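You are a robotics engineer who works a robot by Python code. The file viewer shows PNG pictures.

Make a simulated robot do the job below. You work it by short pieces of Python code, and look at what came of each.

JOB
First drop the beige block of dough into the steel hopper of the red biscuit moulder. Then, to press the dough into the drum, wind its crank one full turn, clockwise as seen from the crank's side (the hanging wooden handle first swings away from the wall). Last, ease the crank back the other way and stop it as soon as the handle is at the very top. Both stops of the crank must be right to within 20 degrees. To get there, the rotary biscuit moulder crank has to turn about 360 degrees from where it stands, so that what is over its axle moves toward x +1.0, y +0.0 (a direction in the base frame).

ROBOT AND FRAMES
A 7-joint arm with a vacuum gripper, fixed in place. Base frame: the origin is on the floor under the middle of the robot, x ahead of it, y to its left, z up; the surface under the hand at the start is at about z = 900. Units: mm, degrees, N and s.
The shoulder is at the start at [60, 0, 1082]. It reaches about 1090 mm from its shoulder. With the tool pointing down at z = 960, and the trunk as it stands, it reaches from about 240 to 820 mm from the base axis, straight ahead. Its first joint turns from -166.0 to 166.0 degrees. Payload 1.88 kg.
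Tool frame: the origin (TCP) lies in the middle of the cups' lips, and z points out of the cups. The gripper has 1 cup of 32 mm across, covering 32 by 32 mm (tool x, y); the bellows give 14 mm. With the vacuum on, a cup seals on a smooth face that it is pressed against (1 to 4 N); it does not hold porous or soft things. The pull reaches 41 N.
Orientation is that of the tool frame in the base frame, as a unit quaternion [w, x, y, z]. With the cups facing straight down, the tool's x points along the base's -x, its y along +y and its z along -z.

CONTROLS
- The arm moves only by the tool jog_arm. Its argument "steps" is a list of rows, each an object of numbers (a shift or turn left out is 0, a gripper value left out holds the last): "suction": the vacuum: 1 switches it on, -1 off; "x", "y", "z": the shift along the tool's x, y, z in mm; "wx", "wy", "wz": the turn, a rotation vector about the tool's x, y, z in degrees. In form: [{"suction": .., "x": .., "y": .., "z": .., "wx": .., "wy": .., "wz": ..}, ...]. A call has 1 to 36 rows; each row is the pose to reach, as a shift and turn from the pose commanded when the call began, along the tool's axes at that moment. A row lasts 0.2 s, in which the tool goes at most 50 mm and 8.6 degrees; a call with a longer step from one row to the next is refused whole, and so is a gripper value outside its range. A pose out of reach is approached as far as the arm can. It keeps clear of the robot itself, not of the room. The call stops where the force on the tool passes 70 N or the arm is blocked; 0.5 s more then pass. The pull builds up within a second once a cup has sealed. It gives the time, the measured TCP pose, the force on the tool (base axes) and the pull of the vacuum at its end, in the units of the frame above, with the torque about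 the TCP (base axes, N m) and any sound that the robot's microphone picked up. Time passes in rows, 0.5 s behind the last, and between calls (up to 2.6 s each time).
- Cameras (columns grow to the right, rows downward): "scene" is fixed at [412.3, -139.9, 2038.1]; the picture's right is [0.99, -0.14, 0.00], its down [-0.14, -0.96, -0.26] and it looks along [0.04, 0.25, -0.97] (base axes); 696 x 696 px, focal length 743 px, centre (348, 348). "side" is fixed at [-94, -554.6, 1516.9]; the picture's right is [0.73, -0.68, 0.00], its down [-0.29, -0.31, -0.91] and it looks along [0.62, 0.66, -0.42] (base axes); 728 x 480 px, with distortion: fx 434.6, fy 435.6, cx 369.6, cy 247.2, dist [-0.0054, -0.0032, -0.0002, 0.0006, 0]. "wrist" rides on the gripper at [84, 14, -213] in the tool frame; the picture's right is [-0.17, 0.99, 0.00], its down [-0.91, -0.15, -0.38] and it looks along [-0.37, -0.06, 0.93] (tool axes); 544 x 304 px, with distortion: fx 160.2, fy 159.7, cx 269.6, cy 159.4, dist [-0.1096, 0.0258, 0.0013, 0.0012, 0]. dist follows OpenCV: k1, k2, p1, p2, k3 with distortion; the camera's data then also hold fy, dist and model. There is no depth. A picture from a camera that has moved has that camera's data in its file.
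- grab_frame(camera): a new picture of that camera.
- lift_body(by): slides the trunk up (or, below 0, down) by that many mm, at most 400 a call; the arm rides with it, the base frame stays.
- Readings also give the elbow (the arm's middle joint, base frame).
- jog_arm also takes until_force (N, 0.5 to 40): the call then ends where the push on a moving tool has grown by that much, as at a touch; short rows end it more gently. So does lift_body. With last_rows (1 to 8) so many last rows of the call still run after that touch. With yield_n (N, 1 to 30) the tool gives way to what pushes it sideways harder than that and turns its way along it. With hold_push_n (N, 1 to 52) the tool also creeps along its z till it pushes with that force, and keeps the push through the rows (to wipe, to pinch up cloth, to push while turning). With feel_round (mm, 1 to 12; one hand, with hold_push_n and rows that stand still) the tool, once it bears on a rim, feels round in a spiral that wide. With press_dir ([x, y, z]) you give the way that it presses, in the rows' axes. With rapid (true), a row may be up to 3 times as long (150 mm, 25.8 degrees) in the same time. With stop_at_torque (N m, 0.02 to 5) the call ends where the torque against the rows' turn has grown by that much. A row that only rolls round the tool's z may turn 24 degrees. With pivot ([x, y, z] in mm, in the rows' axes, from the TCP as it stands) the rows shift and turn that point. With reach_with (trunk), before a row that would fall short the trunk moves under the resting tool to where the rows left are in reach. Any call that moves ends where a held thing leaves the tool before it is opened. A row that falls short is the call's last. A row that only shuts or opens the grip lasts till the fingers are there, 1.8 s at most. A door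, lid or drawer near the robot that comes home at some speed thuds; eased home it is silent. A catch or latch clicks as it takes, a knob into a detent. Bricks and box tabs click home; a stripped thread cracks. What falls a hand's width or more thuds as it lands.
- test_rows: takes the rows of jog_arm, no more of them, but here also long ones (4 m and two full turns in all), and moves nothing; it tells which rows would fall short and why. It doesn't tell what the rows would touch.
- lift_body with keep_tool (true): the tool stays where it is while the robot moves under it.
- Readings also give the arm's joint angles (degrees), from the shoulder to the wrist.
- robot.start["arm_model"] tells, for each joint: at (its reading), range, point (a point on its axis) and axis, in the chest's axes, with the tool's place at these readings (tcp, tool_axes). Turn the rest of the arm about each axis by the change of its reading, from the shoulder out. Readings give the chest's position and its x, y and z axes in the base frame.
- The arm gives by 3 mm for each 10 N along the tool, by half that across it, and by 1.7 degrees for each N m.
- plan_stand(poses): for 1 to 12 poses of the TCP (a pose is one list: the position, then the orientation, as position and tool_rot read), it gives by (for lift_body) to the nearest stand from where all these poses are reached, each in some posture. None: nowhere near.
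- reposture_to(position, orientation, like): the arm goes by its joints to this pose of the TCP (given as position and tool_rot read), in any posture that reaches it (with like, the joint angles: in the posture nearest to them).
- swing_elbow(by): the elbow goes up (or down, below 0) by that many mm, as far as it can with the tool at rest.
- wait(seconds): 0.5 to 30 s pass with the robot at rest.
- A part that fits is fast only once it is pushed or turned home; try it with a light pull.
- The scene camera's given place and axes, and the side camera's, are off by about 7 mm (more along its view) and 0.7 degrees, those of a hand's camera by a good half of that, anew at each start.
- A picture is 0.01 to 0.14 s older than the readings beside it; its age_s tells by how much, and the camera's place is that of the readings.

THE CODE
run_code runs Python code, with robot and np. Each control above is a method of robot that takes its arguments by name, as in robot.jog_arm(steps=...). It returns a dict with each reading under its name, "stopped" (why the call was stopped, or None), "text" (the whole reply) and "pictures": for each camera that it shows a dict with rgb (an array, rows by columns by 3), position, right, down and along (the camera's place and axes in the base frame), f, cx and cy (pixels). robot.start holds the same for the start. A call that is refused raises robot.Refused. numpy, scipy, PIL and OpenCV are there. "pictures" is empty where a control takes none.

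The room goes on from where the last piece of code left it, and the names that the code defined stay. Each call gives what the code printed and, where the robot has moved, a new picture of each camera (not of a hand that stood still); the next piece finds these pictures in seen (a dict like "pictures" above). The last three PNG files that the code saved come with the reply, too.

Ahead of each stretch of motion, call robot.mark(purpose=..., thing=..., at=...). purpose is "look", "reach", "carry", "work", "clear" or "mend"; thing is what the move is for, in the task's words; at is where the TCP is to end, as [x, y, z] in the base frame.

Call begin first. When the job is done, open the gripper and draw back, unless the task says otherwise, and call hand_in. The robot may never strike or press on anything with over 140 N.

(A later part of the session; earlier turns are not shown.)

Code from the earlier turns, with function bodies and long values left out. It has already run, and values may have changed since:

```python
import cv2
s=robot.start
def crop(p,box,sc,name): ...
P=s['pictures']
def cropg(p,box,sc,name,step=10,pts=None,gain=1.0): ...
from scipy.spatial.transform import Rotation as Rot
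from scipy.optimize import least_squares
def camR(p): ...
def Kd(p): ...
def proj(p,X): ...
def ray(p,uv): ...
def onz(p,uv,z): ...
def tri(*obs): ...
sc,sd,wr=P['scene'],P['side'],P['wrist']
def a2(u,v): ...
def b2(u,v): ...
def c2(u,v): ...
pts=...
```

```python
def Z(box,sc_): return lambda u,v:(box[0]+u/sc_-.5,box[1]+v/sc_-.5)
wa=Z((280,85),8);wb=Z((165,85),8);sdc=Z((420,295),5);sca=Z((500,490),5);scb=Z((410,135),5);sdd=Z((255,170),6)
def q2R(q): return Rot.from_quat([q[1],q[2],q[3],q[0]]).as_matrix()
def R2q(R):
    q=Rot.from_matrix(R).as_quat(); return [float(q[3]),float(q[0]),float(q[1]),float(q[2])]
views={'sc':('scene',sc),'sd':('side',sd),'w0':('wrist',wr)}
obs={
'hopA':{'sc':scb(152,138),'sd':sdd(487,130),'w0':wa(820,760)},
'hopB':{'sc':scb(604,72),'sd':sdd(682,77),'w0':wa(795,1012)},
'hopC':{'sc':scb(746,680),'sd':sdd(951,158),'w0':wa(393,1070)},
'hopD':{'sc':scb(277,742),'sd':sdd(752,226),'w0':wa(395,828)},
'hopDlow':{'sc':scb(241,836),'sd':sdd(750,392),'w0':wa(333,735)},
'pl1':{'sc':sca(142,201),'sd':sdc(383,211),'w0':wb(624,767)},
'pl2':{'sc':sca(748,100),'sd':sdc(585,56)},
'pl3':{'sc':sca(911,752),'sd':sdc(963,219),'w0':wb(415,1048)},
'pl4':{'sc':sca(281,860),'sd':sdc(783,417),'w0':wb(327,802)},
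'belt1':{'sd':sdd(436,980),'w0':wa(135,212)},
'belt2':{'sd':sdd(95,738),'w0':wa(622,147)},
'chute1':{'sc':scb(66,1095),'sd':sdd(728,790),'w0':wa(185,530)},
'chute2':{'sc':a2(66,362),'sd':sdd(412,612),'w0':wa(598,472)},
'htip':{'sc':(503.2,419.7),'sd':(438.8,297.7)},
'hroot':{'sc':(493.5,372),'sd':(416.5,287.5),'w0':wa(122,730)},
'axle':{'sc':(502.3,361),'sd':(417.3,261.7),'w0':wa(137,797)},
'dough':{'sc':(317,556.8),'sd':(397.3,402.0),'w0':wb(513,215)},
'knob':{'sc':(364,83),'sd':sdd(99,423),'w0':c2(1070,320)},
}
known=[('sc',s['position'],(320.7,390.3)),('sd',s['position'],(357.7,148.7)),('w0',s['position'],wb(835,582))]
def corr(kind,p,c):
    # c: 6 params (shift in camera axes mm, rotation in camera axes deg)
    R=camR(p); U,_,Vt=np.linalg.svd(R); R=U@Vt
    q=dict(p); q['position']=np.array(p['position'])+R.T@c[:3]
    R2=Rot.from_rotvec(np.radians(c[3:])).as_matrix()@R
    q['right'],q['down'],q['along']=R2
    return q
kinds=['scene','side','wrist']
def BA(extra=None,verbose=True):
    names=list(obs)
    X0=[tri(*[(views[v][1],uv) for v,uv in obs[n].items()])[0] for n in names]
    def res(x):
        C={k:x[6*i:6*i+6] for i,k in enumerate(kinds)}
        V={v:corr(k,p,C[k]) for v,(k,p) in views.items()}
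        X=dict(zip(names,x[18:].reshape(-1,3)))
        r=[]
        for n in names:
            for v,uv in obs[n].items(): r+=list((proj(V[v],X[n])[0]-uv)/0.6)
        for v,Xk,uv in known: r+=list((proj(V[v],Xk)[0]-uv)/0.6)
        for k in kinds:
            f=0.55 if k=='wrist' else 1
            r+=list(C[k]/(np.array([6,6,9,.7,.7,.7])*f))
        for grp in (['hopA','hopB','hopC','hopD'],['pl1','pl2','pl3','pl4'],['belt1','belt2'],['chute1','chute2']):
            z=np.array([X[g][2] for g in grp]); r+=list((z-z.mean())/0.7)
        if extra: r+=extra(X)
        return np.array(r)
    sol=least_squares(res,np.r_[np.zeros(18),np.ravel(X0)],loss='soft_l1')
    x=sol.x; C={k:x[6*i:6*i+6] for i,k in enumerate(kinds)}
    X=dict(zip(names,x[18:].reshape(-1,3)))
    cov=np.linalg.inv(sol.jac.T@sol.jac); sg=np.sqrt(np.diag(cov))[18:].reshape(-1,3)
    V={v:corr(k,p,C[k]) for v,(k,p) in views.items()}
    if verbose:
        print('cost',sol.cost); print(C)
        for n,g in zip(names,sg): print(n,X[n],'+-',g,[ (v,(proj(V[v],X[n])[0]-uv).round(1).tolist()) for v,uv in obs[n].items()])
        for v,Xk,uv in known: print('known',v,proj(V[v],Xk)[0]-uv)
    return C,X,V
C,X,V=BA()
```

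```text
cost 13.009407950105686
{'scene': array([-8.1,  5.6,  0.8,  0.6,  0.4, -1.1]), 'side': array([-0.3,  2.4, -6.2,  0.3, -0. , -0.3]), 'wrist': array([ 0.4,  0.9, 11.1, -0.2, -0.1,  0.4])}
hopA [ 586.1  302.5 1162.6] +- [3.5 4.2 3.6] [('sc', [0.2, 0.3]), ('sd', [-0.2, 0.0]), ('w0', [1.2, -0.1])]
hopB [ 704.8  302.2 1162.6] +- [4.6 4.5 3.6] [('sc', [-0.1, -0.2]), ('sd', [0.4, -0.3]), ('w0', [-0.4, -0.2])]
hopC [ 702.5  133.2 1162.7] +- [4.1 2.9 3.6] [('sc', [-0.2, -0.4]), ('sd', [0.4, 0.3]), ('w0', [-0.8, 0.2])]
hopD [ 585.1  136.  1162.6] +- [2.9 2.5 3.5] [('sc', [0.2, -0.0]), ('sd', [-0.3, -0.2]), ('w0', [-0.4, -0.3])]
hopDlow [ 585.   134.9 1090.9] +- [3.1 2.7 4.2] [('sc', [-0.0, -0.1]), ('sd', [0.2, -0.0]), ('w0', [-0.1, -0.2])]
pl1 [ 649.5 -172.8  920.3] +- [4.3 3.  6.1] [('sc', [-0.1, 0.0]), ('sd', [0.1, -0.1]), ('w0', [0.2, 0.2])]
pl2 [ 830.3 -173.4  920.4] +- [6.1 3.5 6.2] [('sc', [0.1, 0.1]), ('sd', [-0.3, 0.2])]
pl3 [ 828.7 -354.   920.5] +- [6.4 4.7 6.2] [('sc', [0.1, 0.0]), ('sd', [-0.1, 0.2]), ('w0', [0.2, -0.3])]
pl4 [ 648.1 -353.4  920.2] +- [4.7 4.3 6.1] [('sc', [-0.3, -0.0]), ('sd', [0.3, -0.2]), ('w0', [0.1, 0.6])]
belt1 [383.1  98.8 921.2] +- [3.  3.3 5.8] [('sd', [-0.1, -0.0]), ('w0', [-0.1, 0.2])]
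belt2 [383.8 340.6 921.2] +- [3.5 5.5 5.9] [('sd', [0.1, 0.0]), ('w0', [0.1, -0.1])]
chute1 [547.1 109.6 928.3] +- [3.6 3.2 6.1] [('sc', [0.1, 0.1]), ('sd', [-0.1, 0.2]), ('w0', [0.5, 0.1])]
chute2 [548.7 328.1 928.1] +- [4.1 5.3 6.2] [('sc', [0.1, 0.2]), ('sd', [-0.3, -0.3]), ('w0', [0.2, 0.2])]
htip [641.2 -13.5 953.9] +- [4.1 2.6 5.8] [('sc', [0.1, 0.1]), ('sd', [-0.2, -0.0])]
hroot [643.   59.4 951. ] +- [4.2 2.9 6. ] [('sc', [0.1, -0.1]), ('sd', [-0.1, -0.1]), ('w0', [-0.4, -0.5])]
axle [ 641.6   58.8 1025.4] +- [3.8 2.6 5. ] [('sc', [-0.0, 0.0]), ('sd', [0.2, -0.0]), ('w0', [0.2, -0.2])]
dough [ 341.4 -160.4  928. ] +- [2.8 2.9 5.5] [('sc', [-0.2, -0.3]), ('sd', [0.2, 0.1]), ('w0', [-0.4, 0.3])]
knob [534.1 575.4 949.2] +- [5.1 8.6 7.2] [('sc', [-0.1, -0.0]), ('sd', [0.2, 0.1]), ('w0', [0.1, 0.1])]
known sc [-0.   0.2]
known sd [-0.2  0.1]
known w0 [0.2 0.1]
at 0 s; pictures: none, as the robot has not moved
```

```python
am=s['arm_model']
q0=np.array(am['at']);rng=np.array(am['range']);AP=np.array(am['point']);AX=np.array(am['axis']);AX/=np.linalg.norm(AX,axis=1)[:,None]
T0=np.array(am['tcp']);U,_,Vt=np.linalg.svd(np.array(am['tool_axes']).T);TR0=U@Vt
def fk(q,chest=np.array(s['chest position'])):
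    R=np.eye(3);t=np.zeros(3);pts=[]
    for i in range(7):
        pts.append(R@AP[i]+t+chest)
        Ri=Rot.from_rotvec(AX[i]*np.radians(q[i]-q0[i])).as_matrix()
        t=t+R@(AP[i]-Ri@AP[i]);R=R@Ri
    return R@T0+t+chest,R@TR0,np.array(pts)
def ik(p,R,qi,chest=np.array(s['chest position'])):
    def r(q):
        pp,RR,_=fk(q,chest)
        return np.r_[pp-p,np.degrees(Rot.from_matrix(RR@R.T).as_rotvec())*5,(q-qi)*0.01]
    so=least_squares(r,np.clip(qi,rng[:,0]+1.01,rng[:,1]-1.01),bounds=(rng[:,0]+1,rng[:,1]-1))
    return so.x,np.linalg.norm(so.fun[:6])
Rdown=np.diag([-1.,1,-1])
def Rz(a): return Rot.from_euler('z',a,degrees=True).as_matrix()
def Rx(a): return Rot.from_euler('x',a,degrees=True).as_matrix()
def Ry(a): return Rot.from_euler('y',a,degrees=True).as_matrix()
from scipy.spatial.transform import Slerp
def follow(q,poses,n=12,show=True):
    p,R,_=fk(q);worst=0
    for (p2,R2) in poses:
        sl=Slerp([0,1],Rot.from_matrix([R,R2]))
        for t in np.linspace(0,1,n+1)[1:]:
            q,e=ik(p+(np.array(p2)-p)*t,sl(t).as_matrix(),q);worst=max(worst,e)
        p,R=np.array(p2,float),R2
        if show: print(p,q,round(worst,1),'j5,j6 at',fk(q)[2][4],fk(q)[2][5])
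    return q
for y0,y1,y2 in [(0,60,60),(0,-30,-30),(-30,30,30),(-60,0,0)]:
    print('yaw',y0,y1)
    Rc=Rx(68)@Rz(y2)@Rdown
    follow(q0,[([341,-160,928],Rz(y0)@Rdown),([644,218,1230],Rz(y1)@Rdown),([644,218,1120],Rz(y1)@Rdown),([644,218,1220],Rz(y1)@Rdown),([669,-40,1100],Rx(50)@Rz(y2)@Rdown),([669,15,951],Rc),([567,15,1025],Rc),([642,15,1100],Rc),([717,15,1025],Rc)],n=6)
```

```text
yaw 0 60
[ 341. -160.  928.] [ 29.6 -14.6  22.5 125.  -14.6  55.  -44.2] 0.0 j5,j6 at [ 175.2  -66.  1410.9] [ 340.9 -160.  1234. ]
[ 644.  218. 1230.] [-20.5  42.7  -9.7  37.7 -54.5 140.7 -94. ] 0.0 j5,j6 at [ 413.9  132.1 1450.3] [ 643.9  217.9 1536. ]
[ 644.  218. 1120.] [-20.5  30.2   2.7  59.  -34.  106.9 -73.5] 0.0 j5,j6 at [ 400.5  127.  1434.4] [ 643.9  217.9 1426. ]
[ 644.  218. 1220.] [-20.5  40.4  -7.8  40.9 -50.8 135.5 -90.3] 0.0 j5,j6 at [ 410.4  130.8 1451.9] [ 643.9  217.9 1526. ]
[ 669.  -40. 1100.] [  24.2   37.7    6.6   60.1    3.   121.8 -128.7] 0.0 j5,j6 at [ 439.2 -171.1 1361.3] [ 668.9 -274.4 1296.7]
[669.  15. 951.] [  23.8   47.2   16.1   64.7   20.2  114.7 -141.8] 0.0 j5,j6 at [ 481.6 -186.3 1226. ] [ 668.9 -268.7 1065.6]
[ 567.   15. 1025.] [  27.9   27.    20.1   84.6   16.8  115.6 -147.1] 0.0 j5,j6 at [ 395.4 -178.  1312.7] [ 566.9 -268.7 1139.6]
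[ 642.   15. 1100.] [  24.8   34.1   12.6   70.3   15.2  124.6 -138.4] 0.0 j5,j6 at [ 431.6 -171.8 1332.9] [ 641.9 -268.7 1214.6]
[ 717.   15. 1025.] [  22.2   51.5    9.4   54.5   17.8  122.8 -134.7] 0.0 j5,j6 at [ 499.4 -179.9 1250.9] [ 716.9 -268.7 1139.6]
yaw 0 -30
[ 341. -160.  928.] [ 29.6 -14.6  22.5 125.  -14.6  55.  -44.2] 0.0 j5,j6 at [ 175.2  -66.  1410.9] [ 340.9 -160.  1234. ]
[ 644.  218. 1230.] [-20.5  42.4  -8.9  37.3 -54.5 140.7  -4. ] 0.0 j5,j6 at [ 414.   132.1 1450.1] [ 643.9  218.  1536. ]
[ 644.  218. 1120.] [-20.5  29.4   4.3  57.9 -34.1 107.1  16.4] 0.0 j5,j6 at [ 400.5  127.1 1433.8] [ 644.  218. 1426.]
[ 644.  218. 1220.] [-20.5  40.   -6.9  40.3 -50.8 135.6  -0.3] 0.0 j5,j6 at [ 410.5  130.8 1451.7] [ 644.  218. 1526.]
[ 669.  -40. 1100.] [ 24.2  37.1   8.   59.1   2.9 122.  -38.7] 0.0 j5,j6 at [ 439.1 -171.  1360.6] [ 668.9 -274.4 1296.7]
[669.  15. 951.] [ 23.8  46.6  17.7  63.6  20.2 114.9 -51.7] 0.0 j5,j6 at [ 481.  -186.  1225.2] [ 668.9 -268.7 1065.7]
[ 567.   15. 1025.] [ 27.9  26.2  21.8  83.5  16.7 115.8 -57. ] 0.0 j5,j6 at [ 394.7 -177.7 1311.9] [ 566.9 -268.7 1139.7]
[ 642.   15. 1100.] [ 24.8  33.4  14.1  69.3  15.1 124.7 -48.3] 0.0 j5,j6 at [ 431.3 -171.7 1332.2] [ 641.9 -268.7 1214.7]
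[ 717.   15. 1025.] [ 22.2  50.9  10.7  53.5  17.7 123.  -44.6] 0.0 j5,j6 at [ 499.1 -179.8 1250.2] [ 716.9 -268.7 1139.7]
yaw -30 30
[ 341. -160.  928.] [ 29.6 -15.3  23.6 124.3 -14.7  55.3 -14.2] 0.0 j5,j6 at [ 174.6  -65.6 1410.2] [ 340.9 -160.  1234. ]
[ 644.  218. 1230.] [-20.5  42.6  -9.4  37.6 -54.5 140.7 -64. ] 0.0 j5,j6 at [ 414.   132.1 1450.3] [ 643.9  218.  1536. ]
[ 644.  218. 1120.] [-20.5  29.9   3.3  58.6 -34.1 107.  -43.6] 0.0 j5,j6 at [ 400.5  127.  1434.2] [ 643.9  218.  1426. ]
[ 644.  218. 1220.] [-20.5  40.2  -7.5  40.7 -50.8 135.6 -60.3] 0.0 j5,j6 at [ 410.5  130.8 1451.9] [ 643.9  218.  1526. ]
[ 669.  -40. 1100.] [ 24.2  37.5   7.1  59.8   2.9 121.8 -98.7] 0.0 j5,j6 at [ 439.2 -171.1 1361.1] [ 668.9 -274.4 1296.7]
[669.  15. 951.] [  23.8   47.    16.7   64.3   20.2  114.8 -111.7] 0.0 j5,j6 at [ 481.4 -186.2 1225.7] [ 668.9 -268.7 1065.6]
[ 567.   15. 1025.] [  27.9   26.7   20.7   84.2   16.7  115.7 -117. ] 0.0 j5,j6 at [ 395.2 -177.9 1312.4] [ 566.9 -268.7 1139.6]
[ 642.   15. 1100.] [  24.8   33.9   13.1   70.    15.2  124.6 -108.3] 0.0 j5,j6 at [ 431.5 -171.8 1332.7] [ 641.9 -268.7 1214.6]
[ 717.   15. 1025.] [  22.2   51.3    9.8   54.1   17.8  122.9 -104.6] 0.0 j5,j6 at [ 499.3 -179.9 1250.7] [ 716.9 -268.7 1139.6]
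yaw -60 0
[ 341. -160.  928.] [ 29.6 -16.   24.8 123.6 -14.8  55.5  15.7] 0.0 j5,j6 at [ 174.1  -65.3 1409.4] [ 341. -160. 1234.]
[ 644.  218. 1230.] [-20.5  42.5  -9.1  37.4 -54.5 140.7 -34. ] 0.0 j5,j6 at [ 414.   132.1 1450.2] [ 643.9  218.  1536. ]
[ 644.  218. 1120.] [-20.5  29.6   3.9  58.2 -34.1 107.  -13.6] 0.0 j5,j6 at [ 400.5  127.1 1434. ] [ 644.  218. 1426.]
[ 644.  218. 1220.] [-20.5  40.1  -7.1  40.5 -50.8 135.6 -30.3] 0.0 j5,j6 at [ 410.5  130.8 1451.8] [ 643.9  218.  1526. ]
[ 669.  -40. 1100.] [ 24.2  37.2   7.6  59.4   2.9 121.9 -68.7] 0.0 j5,j6 at [ 439.1 -171.1 1360.8] [ 668.9 -274.4 1296.7]
[669.  15. 951.] [ 23.8  46.8  17.2  63.9  20.2 114.8 -81.7] 0.0 j5,j6 at [ 481.2 -186.1 1225.4] [ 668.9 -268.7 1065.7]
[ 567.   15. 1025.] [ 27.9  26.4  21.3  83.8  16.7 115.8 -87. ] 0.0 j5,j6 at [ 394.9 -177.8 1312.1] [ 566.9 -268.7 1139.7]
[ 642.   15. 1100.] [ 24.8  33.6  13.7  69.6  15.1 124.7 -78.3] 0.0 j5,j6 at [ 431.4 -171.7 1332.4] [ 641.9 -268.7 1214.7]
[ 717.   15. 1025.] [ 22.2  51.1  10.3  53.8  17.7 122.9 -74.6] 0.0 j5,j6 at [ 499.1 -179.8 1250.4] [ 716.9 -268.7 1139.6]
at 0 s; pictures: none, as the robot has not moved
```

```python
def onx(p,uv,x):
    o,v=ray(p,uv); return o+v*(x-o[0])/v[0]
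def ony(p,uv,y):
    o,v=ray(p,uv); return o+v*(y-o[1])/v[1]
print('wall foot',onz(V['sc'],(688,540),900),onz(V['sc'],(600,200),900),onz(V['sd'],(600,330),900))
cropg(P['side'],(200,0,728,160),2.5,'a.png',step=40,gain=1.6)
cropg(P['wrist'],(0,0,544,304),2.5,'b.png',step=40,gain=1.2)
for uv in [(300,18),(400,8),(500,2),(600,0)]: print(uv,onx(V['sd'],uv,890))
print('oven',onz(V['sd'],(637,470),900),onz(V['w0'],(168,165),900),onz(V['w0'],(190,218),900))
print([onz(V['sc'],uv,928) for uv in [(278.5,560),(331,518),(356.5,551),(302,594.5)]])
```

```text
wall foot [ 882.7 -225.6  900. ] [888.1 325.1 900. ] [ 874. -315.  900.]
(300, 18) [ 890.   844.4 1593.7]
(400, 8) [ 890.   370.1 1600.8]
(500, 2) [ 890.    59.4 1597.8]
(600, 0) [ 890.  -162.3 1589.2]
oven [ 533.2 -504.7  900. ] [ 525.9 -513.6  900. ] [ 846.2 -520.9  900. ]
[array([ 286.4, -156.2,  928. ]), array([ 369.9, -110.3,  928. ]), array([ 398.9, -162. ,  928. ]), array([ 312.8, -208.3,  928. ])]
at 0 s; pictures: a.png, b.png
```

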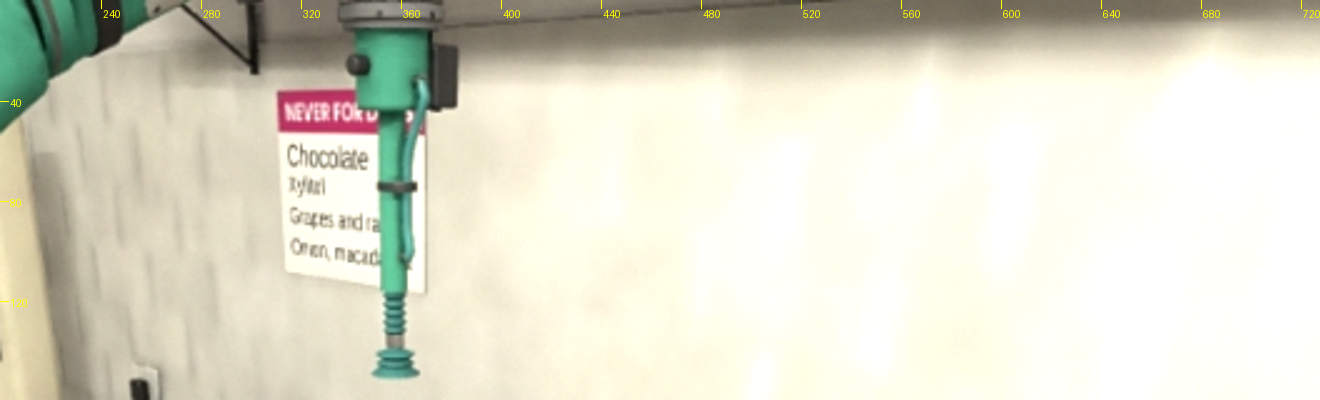

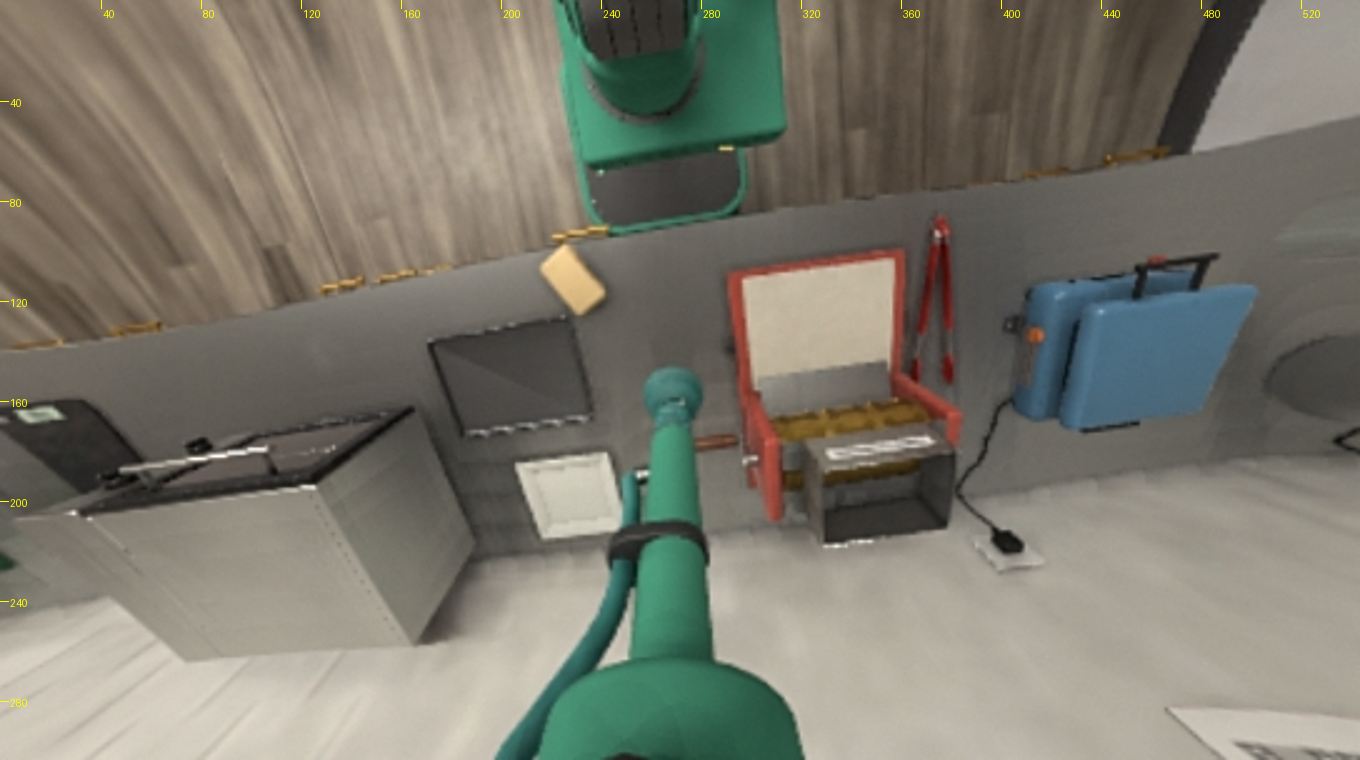

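```python
print('bracket',ony(V['sd'],(272,2),840),onx(V['sd'],(301,29),885))
from scipy.interpolate import CubicSpline, PchipInterpolator
state={'p':np.array(s['position'],float),'R':q2R(s['tool_rot'])}
log=[]
def torows(poses,extra=None):
    p0,R0=state['p'],state['R'];rows=[]
    for p,R in poses:
        d=R0.T@(np.array(p)-p0);w=np.degrees(Rot.from_matrix(R0.T@R).as_rotvec())
        rows.append(dict(x=float(d[0]),y=float(d[1]),z=float(d[2]),wx=float(w[0]),wy=float(w[1]),wz=float(w[2])))
    return rows
def ease(n,a=0.25,b=0.25):
    t=np.linspace(0,1,2001);v=np.ones_like(t)
    if a>0: v=np.minimum(v,np.sin(np.clip(t/a,0,1)*np.pi/2))
    if b>0: v=np.minimum(v,np.sin(np.clip((1-t)/b,0,1)*np.pi/2))
    c=np.cumsum(v);c=(c-c[0])/(c[-1]-c[0]);return np.interp(np.arange(1,n+1)/n,t,c)
def bez(ctrl,t):
    c=[np.array(x,float) for x in ctrl]
    while len(c)>1: c=[a*(1-t)+b*t for a,b in zip(c[:-1],c[1:])]
    return c[0]
def retime(fn,vmax=40,wmax=6.5,a=.25,b=.25):
    ts=np.linspace(0,1,401);ps=[fn(t) for t in ts]
    ds=[max(np.linalg.norm(B[0]-A[0])/vmax,np.degrees(Rot.from_matrix(A[1].T@B[1]).magnitude())/wmax,1e-9) for A,B in zip(ps[:-1],ps[1:])]
    S=np.r_[0,np.cumsum(ds)];n=max(2,int(np.ceil(S[-1]/(1-(a+b)*(1-2/np.pi)))))
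    return [fn(np.interp(e*S[-1],S,ts)) for e in ease(n,a,b)]
def slerp(R1,R2,t): return R1@Rot.from_rotvec(Rot.from_matrix(R1.T@R2).as_rotvec()*t).as_matrix()
def sstep(t,a=0,b=1):
    u=np.clip((t-a)/(b-a),0,1);return u*u*(3-2*u)
def go(poses,suction=None,**kw):
    rows=torows(poses)
    if suction:
        for i,v in suction.items(): rows[i]['suction']=v
    r=robot.jog_arm(steps=rows,**kw);log.append(r)
    if r['stopped'] or 'until_force' in kw: state['p'],state['R']=np.array(r['position'],float),q2R(r['tool_rot'])
    else: state['p'],state['R']=np.array(poses[-1][0],float),poses[-1][1]
    print(r['text']);return r
p0=state['p'].copy();R0=state['R'].copy()
tgt=np.array([342,-160,962.])
poses=retime(lambda t:(bez([p0,[342,-160,1100],tgt],t),slerp(R0,Rdown,t)),a=.25,b=.35)
print(len(poses),robot.test_rows(steps=torows(poses))['text'])
robot.mark(purpose='reach',thing='beige block of dough',at=[342,-160,928])
r=go(poses)
```

```text
bracket [ 780.1  840.  1637.1] [ 885.   835.5 1559.2]
14 every row is in reach
t: 3.4
position: [340.9, -162.1, 962.1]
tool_rot: [-0.001, 0.0, 1.0, 0.001]
wrist_force: [0.7, 0.4, 0.7]
wrist_torque: [0.01, -0.02, -0.01]
pull: 0.2
joint angles: [29.9, -15.8, 18.9, 124.1, -16.6, 61.8, -46.5]
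elbow: [59.3, 2.5, 1468.8]
joints allow a turn about the tool's z of: [220.0, -120.0]
trunk travel left (down, up): [-525.0, 65.0]
chest position: [-0.6, -0.0, 1081.7]
chest axes: [[1.0, 0.0, 0.0001], [0.0, 1.0, -0.0002], [-0.0001, 0.0002, 1.0]]
at 3 s; pictures: scene, wrist, side
```

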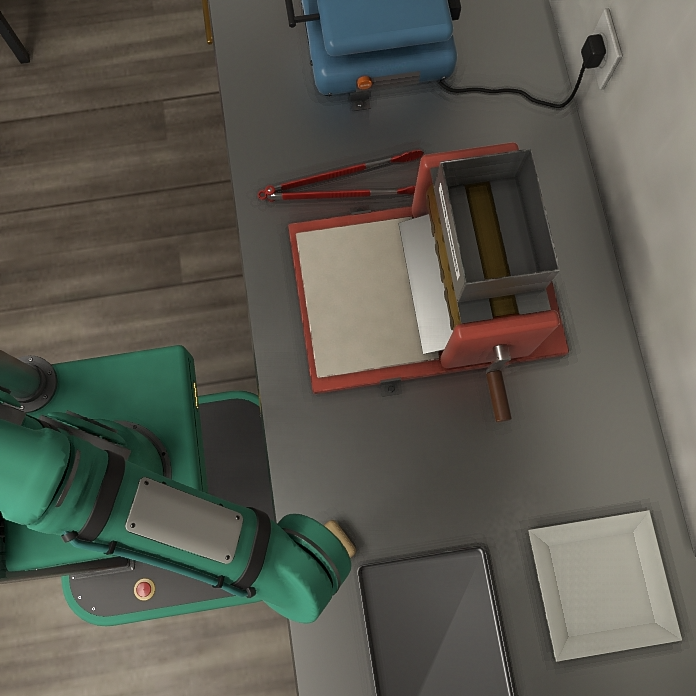

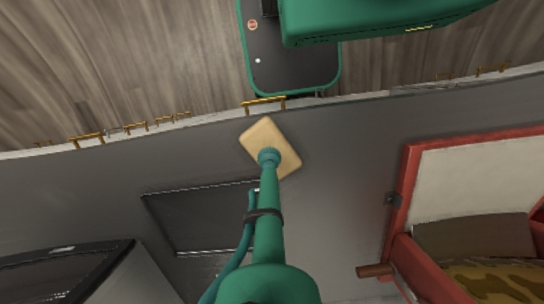

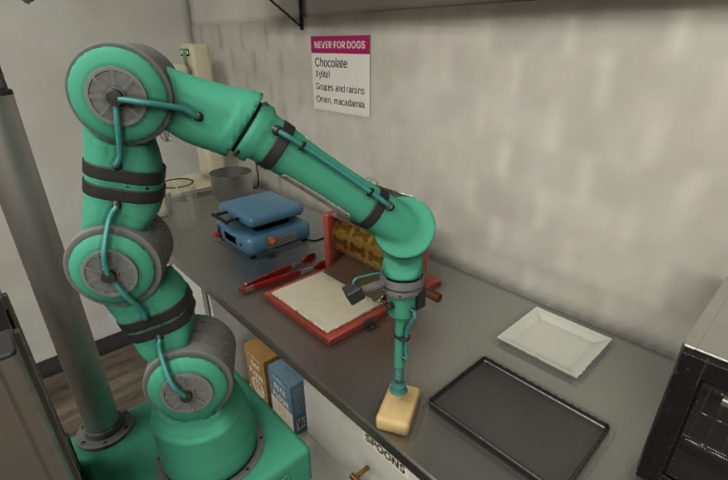

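```python
S1=dict(seen); r1=r
cropg(S1['wrist'],(225,100,315,195),10,'a.png',gain=1.2)
cropg(S1['side'],(330,180,450,445),4.5,'b.png',gain=1.3,step=20)
cropg(S1['wrist'],(345,120,544,304),5,'c.png',gain=1.4,step=20)
print(proj(V['sd'],r['position']))
```

```text
[[398.4 388.3]]
at 3 s; pictures: a.png, b.png, c.png
```

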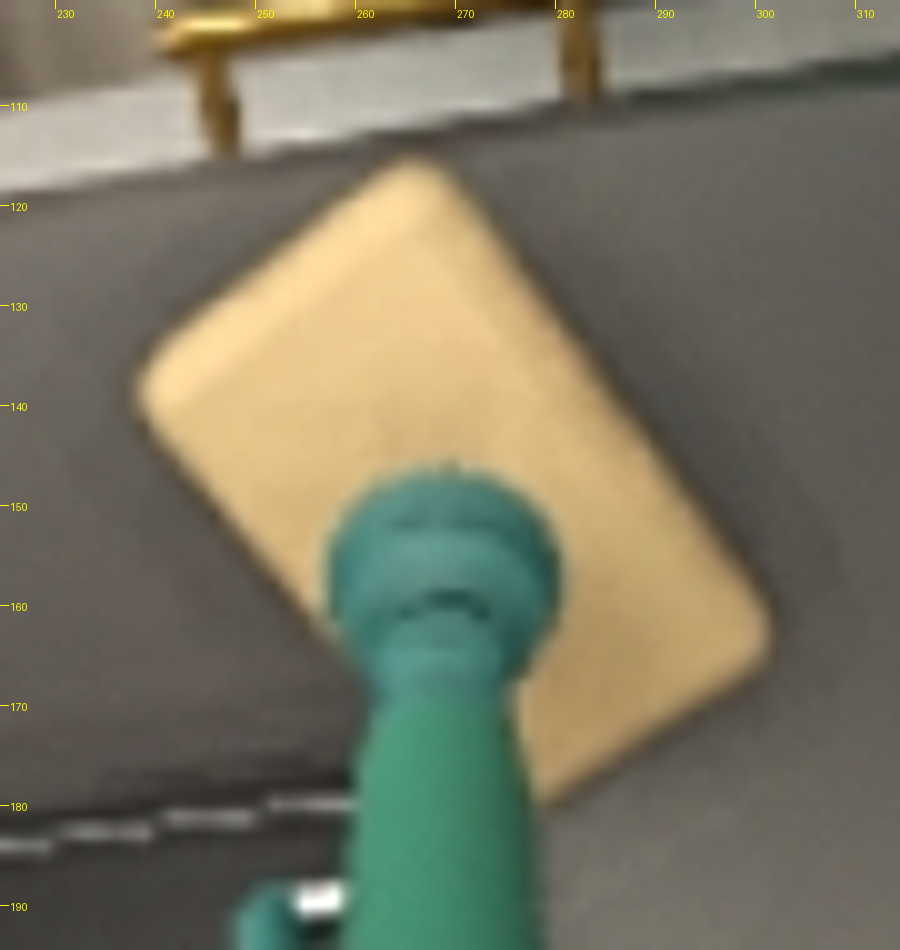

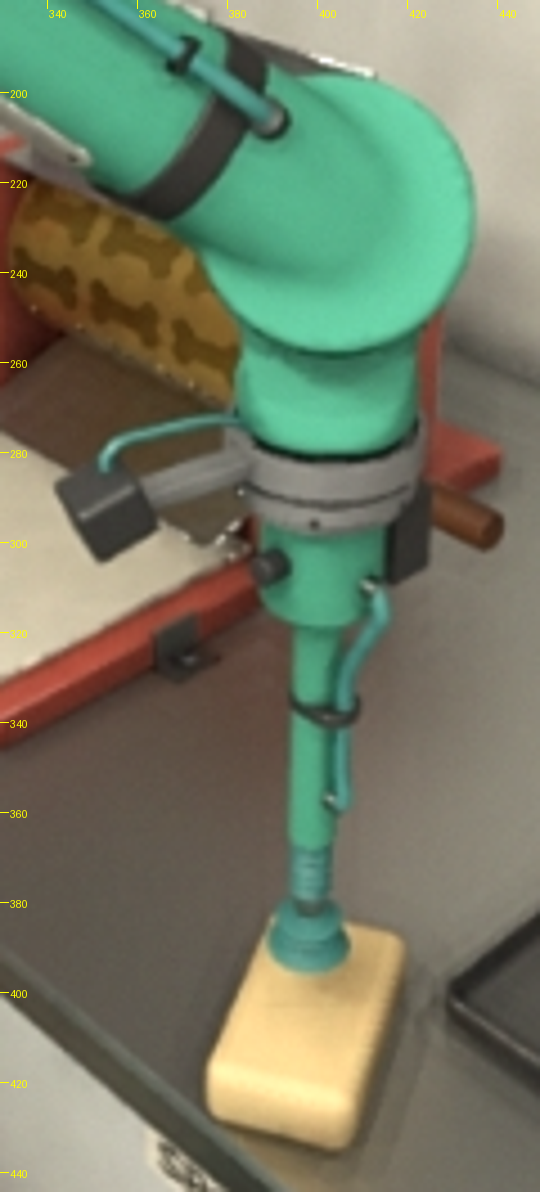

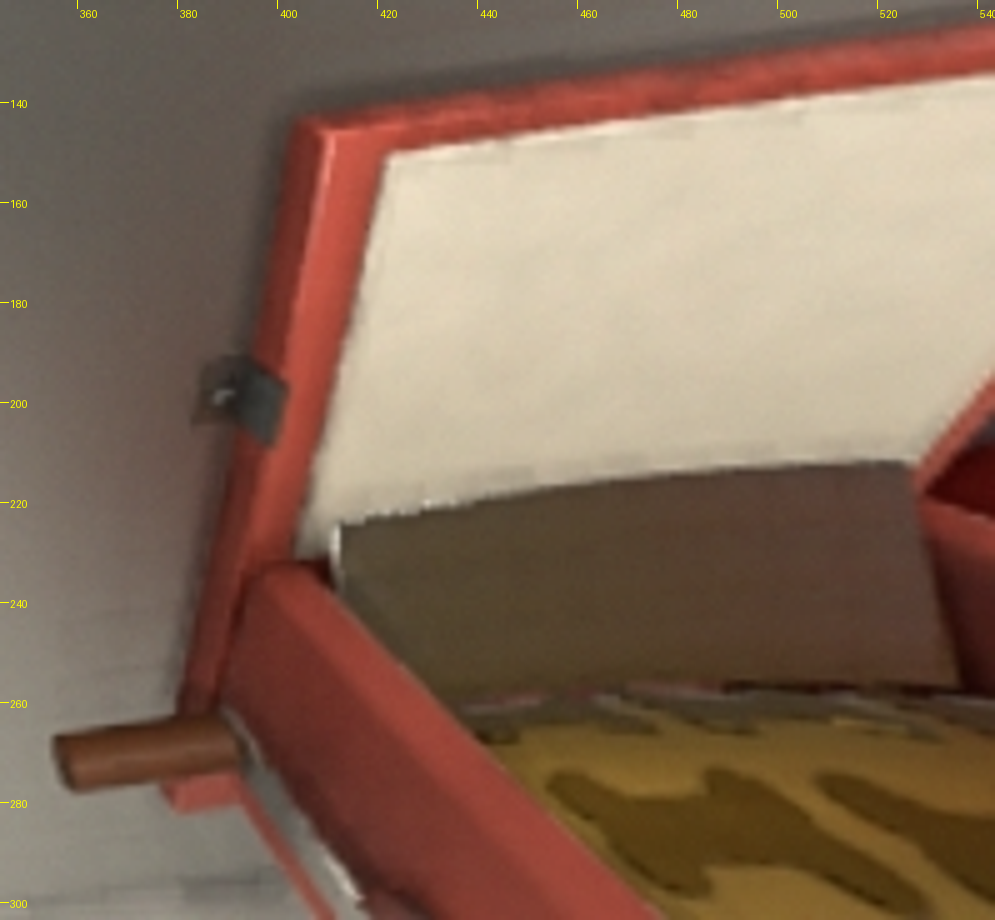

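```python
views['w1']=('wrist',S1['wrist'])
w1c=Z((345,120),5);w1a=Z((225,100),10)
obs['belt1']['w1']=w1c(386,153);obs['chute1']['w1']=w1c(335,526);obs['chute2']['w1']=w1c(915,461)
obs['htip']['w1']=w1c(64,764);obs['hroot']['w1']=w1c(232,741)
obs['belt1']['sc']=(316,376.5);obs['belt2']['sc']=(296.7,232.5)
known.append(('sd',r1['position'],(398.2,389.0)))
C,X,V=BA()
for z in (922,926,930):
    c=np.array([onz(V['w1'],w1a(*uv),z) for uv in [(415,140),(125,392),(520,822),(790,640)]]);print(z,c.mean(0),c.tolist())
cropg(S1['scene'],(280,200,460,400),5,'a.png',step=20,pts=[obs['belt1']['sc'],obs['belt2']['sc']])
```

```text
cost 19.973136662652486
{'scene': array([-9.3,  4. ,  4.7,  0.8,  0.4, -0.9]), 'side': array([ 0.3,  3.2, -4.2,  0.2,  0. , -0.2]), 'wrist': array([ 0.6,  0.6, 12.1, -0.1, -0.1,  0.4])}
hopA [ 584.   300.2 1164.4] +- [2.4 2.2 2.3] [('sc', [0.2, 0.3]), ('sd', [-0.1, 0.0]), ('w0', [1.2, -0.2])]
hopB [ 702.1  300.3 1164.4] +- [2.7 2.5 2.4] [('sc', [-0.1, -0.2]), ('sd', [0.3, -0.2]), ('w0', [-0.4, -0.2])]
hopC [ 700.4  132.6 1164.5] +- [2.  2.2 2.3] [('sc', [-0.1, -0.3]), ('sd', [0.2, 0.3]), ('w0', [-0.8, 0.2])]
hopD [ 583.6  135.  1164.4] +- [1.7 1.7 2.3] [('sc', [0.2, -0.0]), ('sd', [-0.3, -0.3]), ('w0', [-0.4, -0.3])]
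hopDlow [ 583.8  133.8 1092.7] +- [1.9 1.9 2.5] [('sc', [-0.1, -0.1]), ('sd', [0.2, -0.0]), ('w0', [-0.2, -0.1])]
pl1 [ 649.5 -172.3  922.4] +- [2.3 2.1 2.6] [('sc', [-0.2, 0.0]), ('sd', [0.2, -0.1]), ('w0', [0.2, 0.3])]
pl2 [ 829.8 -172.4  922.6] +- [2.9 2.8 2.7] [('sc', [0.2, 0.1]), ('sd', [-0.4, 0.4])]
pl3 [ 828.9 -352.4  922.6] +- [3.1 2.8 2.7] [('sc', [0.1, 0.1]), ('sd', [-0.2, 0.2]), ('w0', [0.3, -0.1])]
pl4 [ 648.8 -352.2  922.3] +- [2.7 2.1 2.7] [('sc', [-0.4, -0.0]), ('sd', [0.4, -0.3]), ('w0', [0.2, 0.7])]
belt1 [382.5  99.6 922.6] +- [2.2 2.  2.6] [('sd', [-0.9, -0.0]), ('w0', [0.3, -0.1]), ('w1', [0.2, -0.2]), ('sc', [1.5, 0.5])]
belt2 [384.4 339.2 922.5] +- [3.  2.5 2.7] [('sd', [0.3, 0.0]), ('w0', [0.2, 0.0]), ('sc', [-0.1, 0.0])]
chute1 [546.7 107.8 931. ] +- [2.2 1.9 2.4] [('sc', [0.2, 0.3]), ('sd', [0.1, 0.2]), ('w0', [0.3, 0.2]), ('w1', [0.5, -0.6])]
chute2 [547.  325.3 930.9] +- [3.  2.5 2.4] [('sc', [-0.1, 0.1]), ('sd', [-0.4, -0.2]), ('w0', [0.1, 0.1]), ('w1', [-0.1, 0.3])]
htip [640.7 -13.8 955.8] +- [2.2 2.  2.4] [('sc', [0.1, 0.1]), ('sd', [-0.1, 0.2]), ('w1', [0.1, 0.1])]
hroot [641.2  58.6 956.3] +- [2.3 2.2 2.7] [('sc', [-0.0, -0.3]), ('sd', [-0.2, -0.9]), ('w0', [-0.5, -0.2]), ('w1', [-1.2, -0.0])]
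axle [ 640.5   58.2 1027.5] +- [2.1 2.  2.7] [('sc', [-0.0, 0.0]), ('sd', [0.1, -0.0]), ('w0', [0.2, -0.1])]
dough [ 342.6 -160.7  929.4] +- [1.8 1.6 2.6] [('sc', [-0.4, -0.4]), ('sd', [0.4, 0.1]), ('w0', [-0.5, 0.4])]
knob [531.7 569.7 952.9] +- [4.2 4.3 4.6] [('sc', [-0.1, -0.1]), ('sd', [0.3, 0.1]), ('w0', [-0.0, -0.0])]
known sc [-0.   0.1]
known sd [-0.1  0.1]
known w0 [0.1 0.2]
known sd [-0.1  0.1]
922 [ 345.  -158.2  922. ] [[285.85042933102255, -157.13057299797237, 922.0], [316.4700726572355, -208.2842285719073, 922.0], [402.2740399807319, -158.33024181355353, 922.0], [375.2164984242957, -109.21370868978315, 922.0]]
926 [ 343.6 -158.1  926. ] [[285.46737269018223, -156.9725389828962, 926.0], [315.58231244409865, -207.283028866456, 926.0], [399.97197299844004, -158.15243365772903, 926.0], [373.36042089183525, -109.8454883355632, 926.0]]
930 [ 342.2 -157.9  930. ] [[285.08431604934185, -156.81450496782006, 930.0], [314.69455223096185, -206.28182916100468, 930.0], [397.66990601614816, -157.97462550190454, 930.0], [371.50434335937484, -110.47726798134326, 930.0]]
at 3 s; pictures: a.png
```

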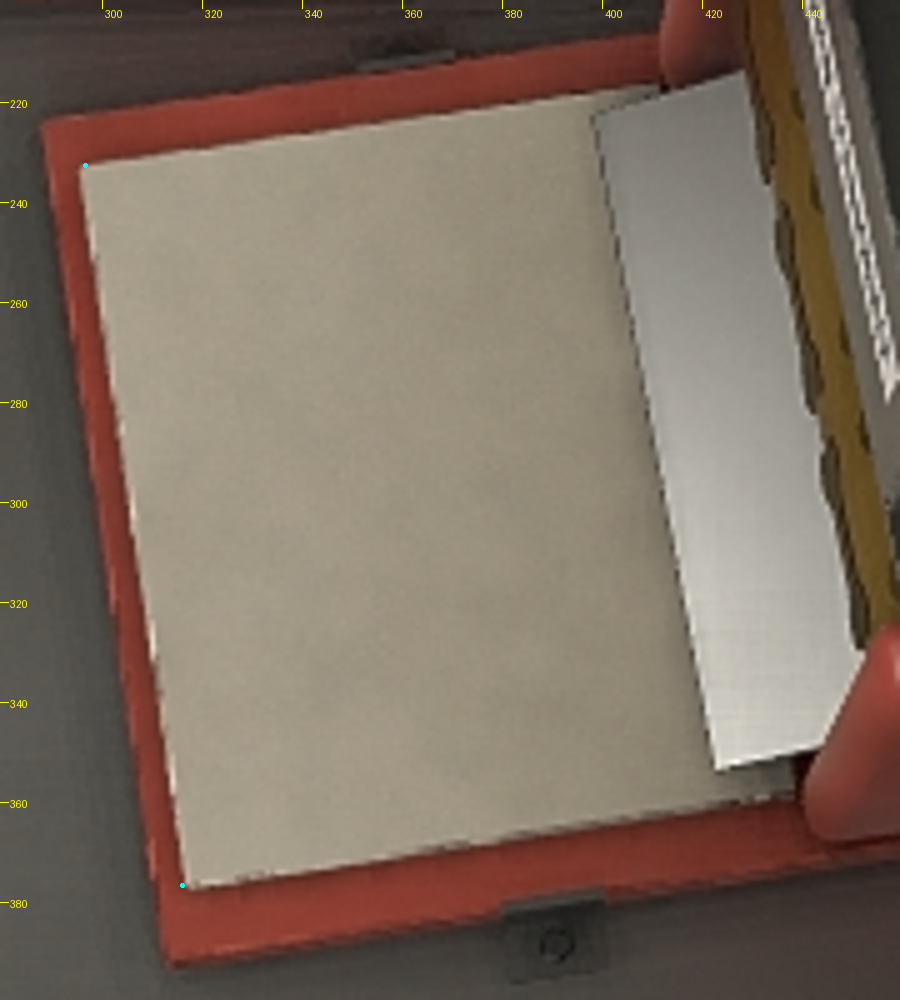

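```python
obs['belt1']['sc']=(317,377.2);obs['belt2']['sc']=(295.6,232.5)
robot.mark(purpose='reach',thing='beige block of dough',at=[343,-159.5,927])
poses=[([343,-158.5,z],Rdown) for z in (957,952,947,942,937,933,929,925,921,918)]
poses[0]=([342.4,-159.4,957],Rdown)
r=go(poses,suction={3:1},until_force=3)
```

```text
t: 5.4
position: [342.8, -157.8, 932.8]
tool_rot: [-0.001, 0.0, 1.0, 0.001]
wrist_force: [-0.3, 0.2, 0.9]
wrist_torque: [0.0, 0.01, 0.0]
pull: 41.0
joint angles: [29.3, -14.5, 21.5, 124.8, -15.0, 56.3, -44.3]
elbow: [72.2, -4.0, 1467.7]
joints allow a turn about the tool's z of: [210.0, -120.0]
trunk travel left (down, up): [-525.0, 65.0]
chest position: [-0.7, -0.2, 1081.1]
chest axes: [[1.0, 0.0, 0.0007], [0.0, 1.0, -0.0004], [-0.0007, 0.0004, 1.0]]
stopped in row 8: the force on the tool changed by as much as was asked; the commanded pose now lies on the row's line, as far along as the tool got
at 5 s; pictures: scene, wrist, side
```

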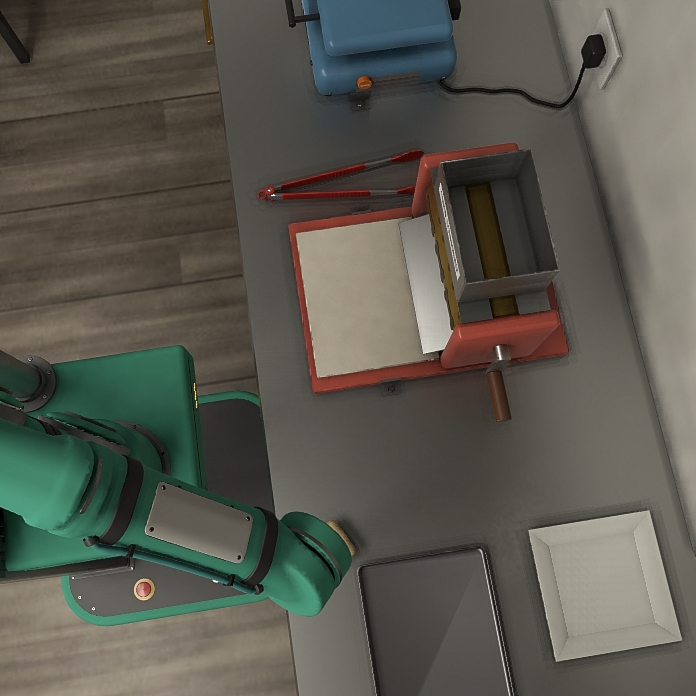

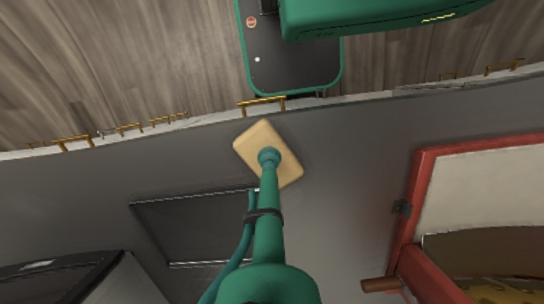

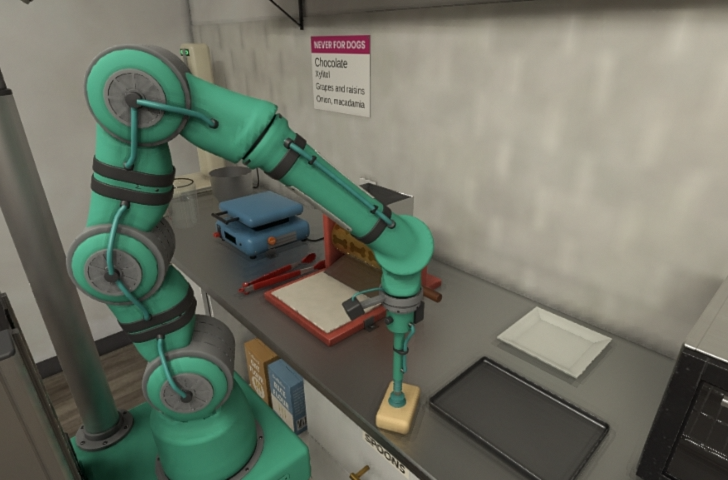

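```python
S2=dict(seen); r2=r
p0=state['p'].copy();R0=state['R'].copy()
Rh=Rz(61)@Rdown; H=np.array([642,216.5])
def carry(t):
    u=sstep(t,.06,.82)
    xy=p0[:2]+(H-p0[:2])*u
    z=p0[2]+(1226-p0[2])*np.sin(np.clip(t/.56,0,1)*np.pi/2)-(1226-1146)*sstep(t,.72,1.0)
    return np.r_[xy,z],slerp(R0,Rh,sstep(t,.1,.7))
poses=retime(carry,vmax=36,a=.25,b=.4)
corn=np.array([Rz(28.5)@np.array([a*49,b*30,-33.]) for a in(-1,1) for b in(-1,1)])
for p,R in poses:
    c=p+(R@R0.T@corn.T).T; print(p,c.min(0),c.max(0))
print(len(poses),robot.test_rows(steps=torows(poses))['text'])
```

```text
[ 342.8 -157.8  937.2] [ 285.4 -207.5  904.2] [ 400.2 -108.1  904.2]
[ 342.8 -157.8  949.9] [ 285.4 -207.5  916.9] [ 400.2 -108.1  916.9]
[ 342.8 -157.8  970.3] [ 285.4 -207.5  937.3] [ 400.2 -108.1  937.3]
[ 343.3 -157.1  997.1] [ 286.  -206.9  964.1] [ 400.7 -107.4  964.1]
[ 347.7 -151.6 1028. ] [ 290.4 -201.5  995. ] [ 405.1 -101.8  995. ]
[ 356.8 -140.3 1059.5] [ 299.4 -190.9 1026.5] [ 414.2  -89.7 1026.5]
[ 369.6 -124.3 1088.9] [ 312.1 -176.2 1055.9] [ 427.   -72.5 1055.9]
[ 384.8 -105.2 1115.1] [ 327.7 -158.6 1082.1] [ 442.1  -51.8 1082.1]
[ 401.9  -83.8 1138.2] [ 345.3 -138.7 1105.2] [ 458.6  -28.9 1105.3]
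[ 420.4  -60.7 1158.6] [ 364.8 -116.9 1125.5] [ 476.    -4.6 1125.6]
[ 439.9  -36.4 1176.3] [ 385.9  -93.4 1143.2] [ 493.9   20.6 1143.3]
[ 460.2  -11.  1191.4] [ 408.3  -68.4 1158.3] [ 512.2   46.5 1158.5]
[ 481.2   15.3 1204. ] [ 431.8  -42.  1170.9] [ 530.6   72.6 1171.1]
[ 502.7   42.2 1213.9] [ 456.4  -14.5 1180.9] [ 549.1   98.9 1181. ]
[ 524.6   69.7 1221.1] [ 481.7   14.  1188. ] [ 567.7  125.3 1188.2]
[ 546.9   97.5 1225.2] [ 507.5   43.4 1192.1] [ 586.4  151.6 1192.3]
[ 569.   125.2 1226. ] [ 533.1   72.8 1192.9] [ 605.1  177.6 1193.1]
[ 590.5  152.1 1226. ] [ 557.6  101.3 1192.9] [ 623.5  202.8 1193.1]
[ 610.7  177.4 1226. ] [ 580.   127.9 1192.9] [ 641.7  227.  1193.1]
[ 629.3  200.7 1225.9] [ 599.   151.4 1192.8] [ 659.9  250.  1193. ]
[ 641.4  215.7 1210.3] [ 611.   166.5 1177.2] [ 671.9  265.  1177.5]
[ 642.   216.5 1187.9] [ 611.7  167.3 1154.8] [ 672.5  265.8 1155. ]
[ 642.   216.5 1169.9] [ 611.7  167.3 1136.7] [ 672.5  265.8 1137. ]
[ 642.   216.5 1156.7] [ 611.7  167.3 1123.6] [ 672.5  265.8 1123.8]
[ 642.   216.5 1148.7] [ 611.7  167.3 1115.5] [ 672.5  265.8 1115.8]
[ 642.   216.5 1146. ] [ 611.7  167.3 1112.9] [ 672.5  265.8 1113.1]
26 every row is in reach
at 5 s; pictures: scene, wrist, side
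```

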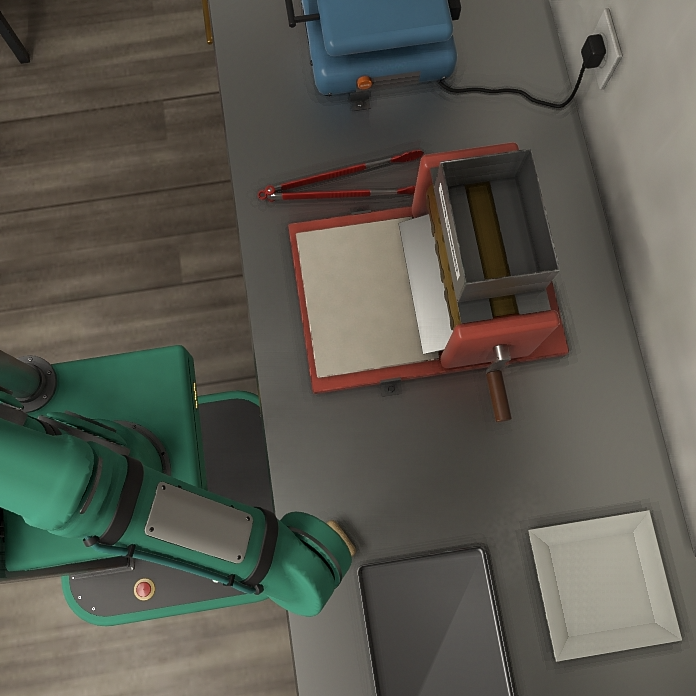

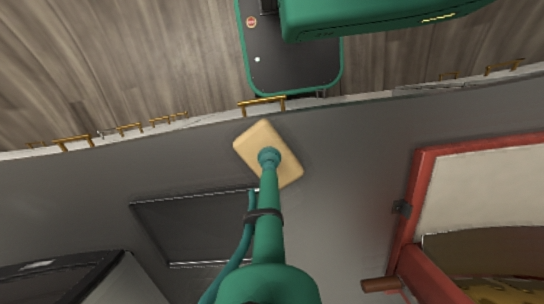

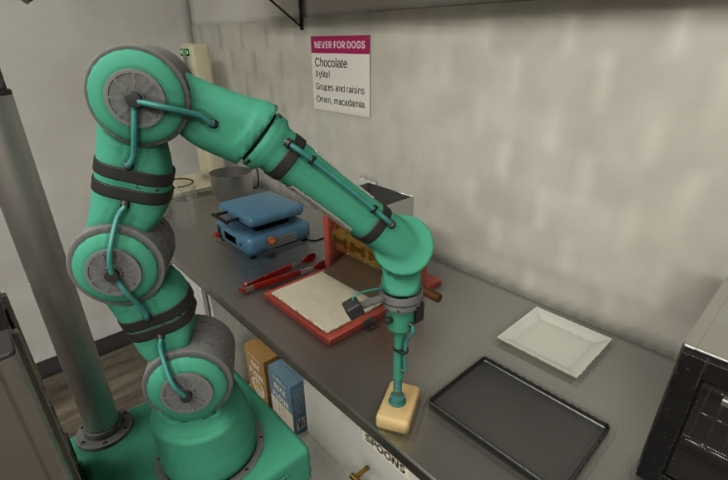

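```python
robot.mark(purpose='carry',thing='beige block of dough into the steel hopper',at=[642,216.5,1128])
r=go(poses)
S3=None
```

```text
t: 11.8
position: [643.1, 215.6, 1148.3]
tool_rot: [0.002, -0.508, 0.861, -0.004]
wrist_force: [-0.1, 1.2, -1.6]
wrist_torque: [-0.02, 0.0, -0.02]
pull: 40.5
joint angles: [-20.4, 31.5, -0.9, 57.4, -36.8, 111.9, -77.2]
elbow: [284.4, 83.1, 1402.9]
joints allow a turn about the tool's z of: [250.0, -90.0]
trunk travel left (down, up): [-525.0, 65.0]
chest position: [-0.5, -0.3, 1081.1]
chest axes: [[1.0, 0.0, 0.0006], [0.0, 1.0, -0.0003], [-0.0006, 0.0003, 1.0]]
at 12 s; pictures: scene, wrist, side
```

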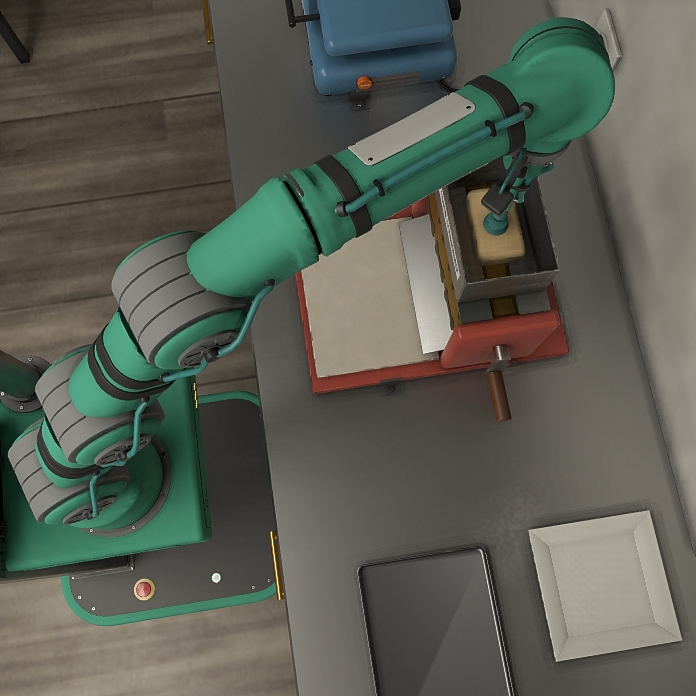

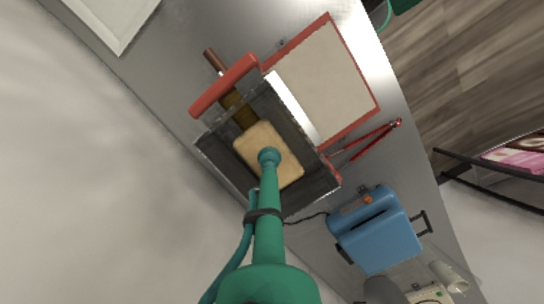

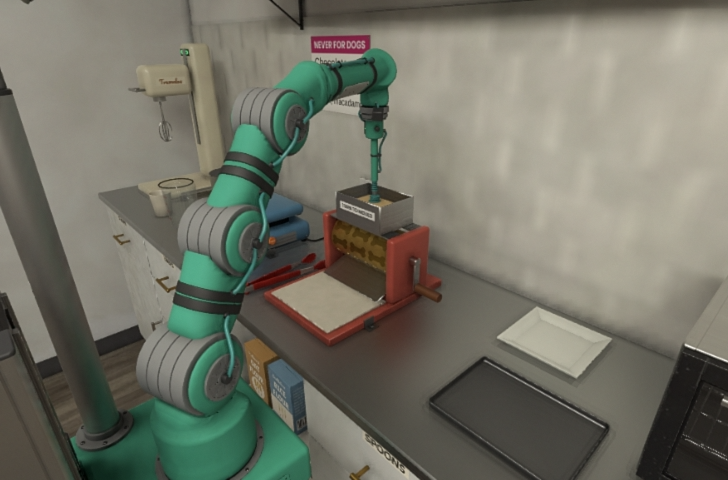

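```python
S3=dict(seen); r3=r
robot.mark(purpose='carry',thing='beige block of dough into the steel hopper',at=[642,216.5,1126])
poses=[([642,216.5,z],Rh) for z in (1141,1136,1132,1128,1124,1120,1116,1112)]
r=go(poses,until_force=2.5)
cropg(S3['wrist'],(100,0,410,230),3.6,'a.png',step=20,gain=1.2)
cropg(S3['scene'],(460,170,560,280),9,'b.png',gain=1.4,pts=proj(V['sc'],r3['position']))
```

```text
t: 13.8
position: [641.9, 216.1, 1123.7]
tool_rot: [0.002, -0.508, 0.861, -0.004]
wrist_force: [0.0, -0.1, -2.7]
wrist_torque: [-0.02, 0.03, 0.02]
pull: 40.4
joint angles: [-20.4, 30.1, 1.2, 60.4, -34.1, 106.5, -74.5]
elbow: [282.3, 82.5, 1406.0]
joints allow a turn about the tool's z of: [250.0, -90.0]
trunk travel left (down, up): [-525.0, 65.0]
chest position: [-0.5, -0.3, 1081.1]
chest axes: [[1.0, 0.0, 0.0006], [0.0, 1.0, -0.0003], [-0.0006, 0.0003, 1.0]]
stopped in row 8: the force on the tool changed by as much as was asked; the commanded pose now lies on the row's line, as far along as the tool got
at 14 s; pictures: scene, wrist, side, a.png, b.png
```

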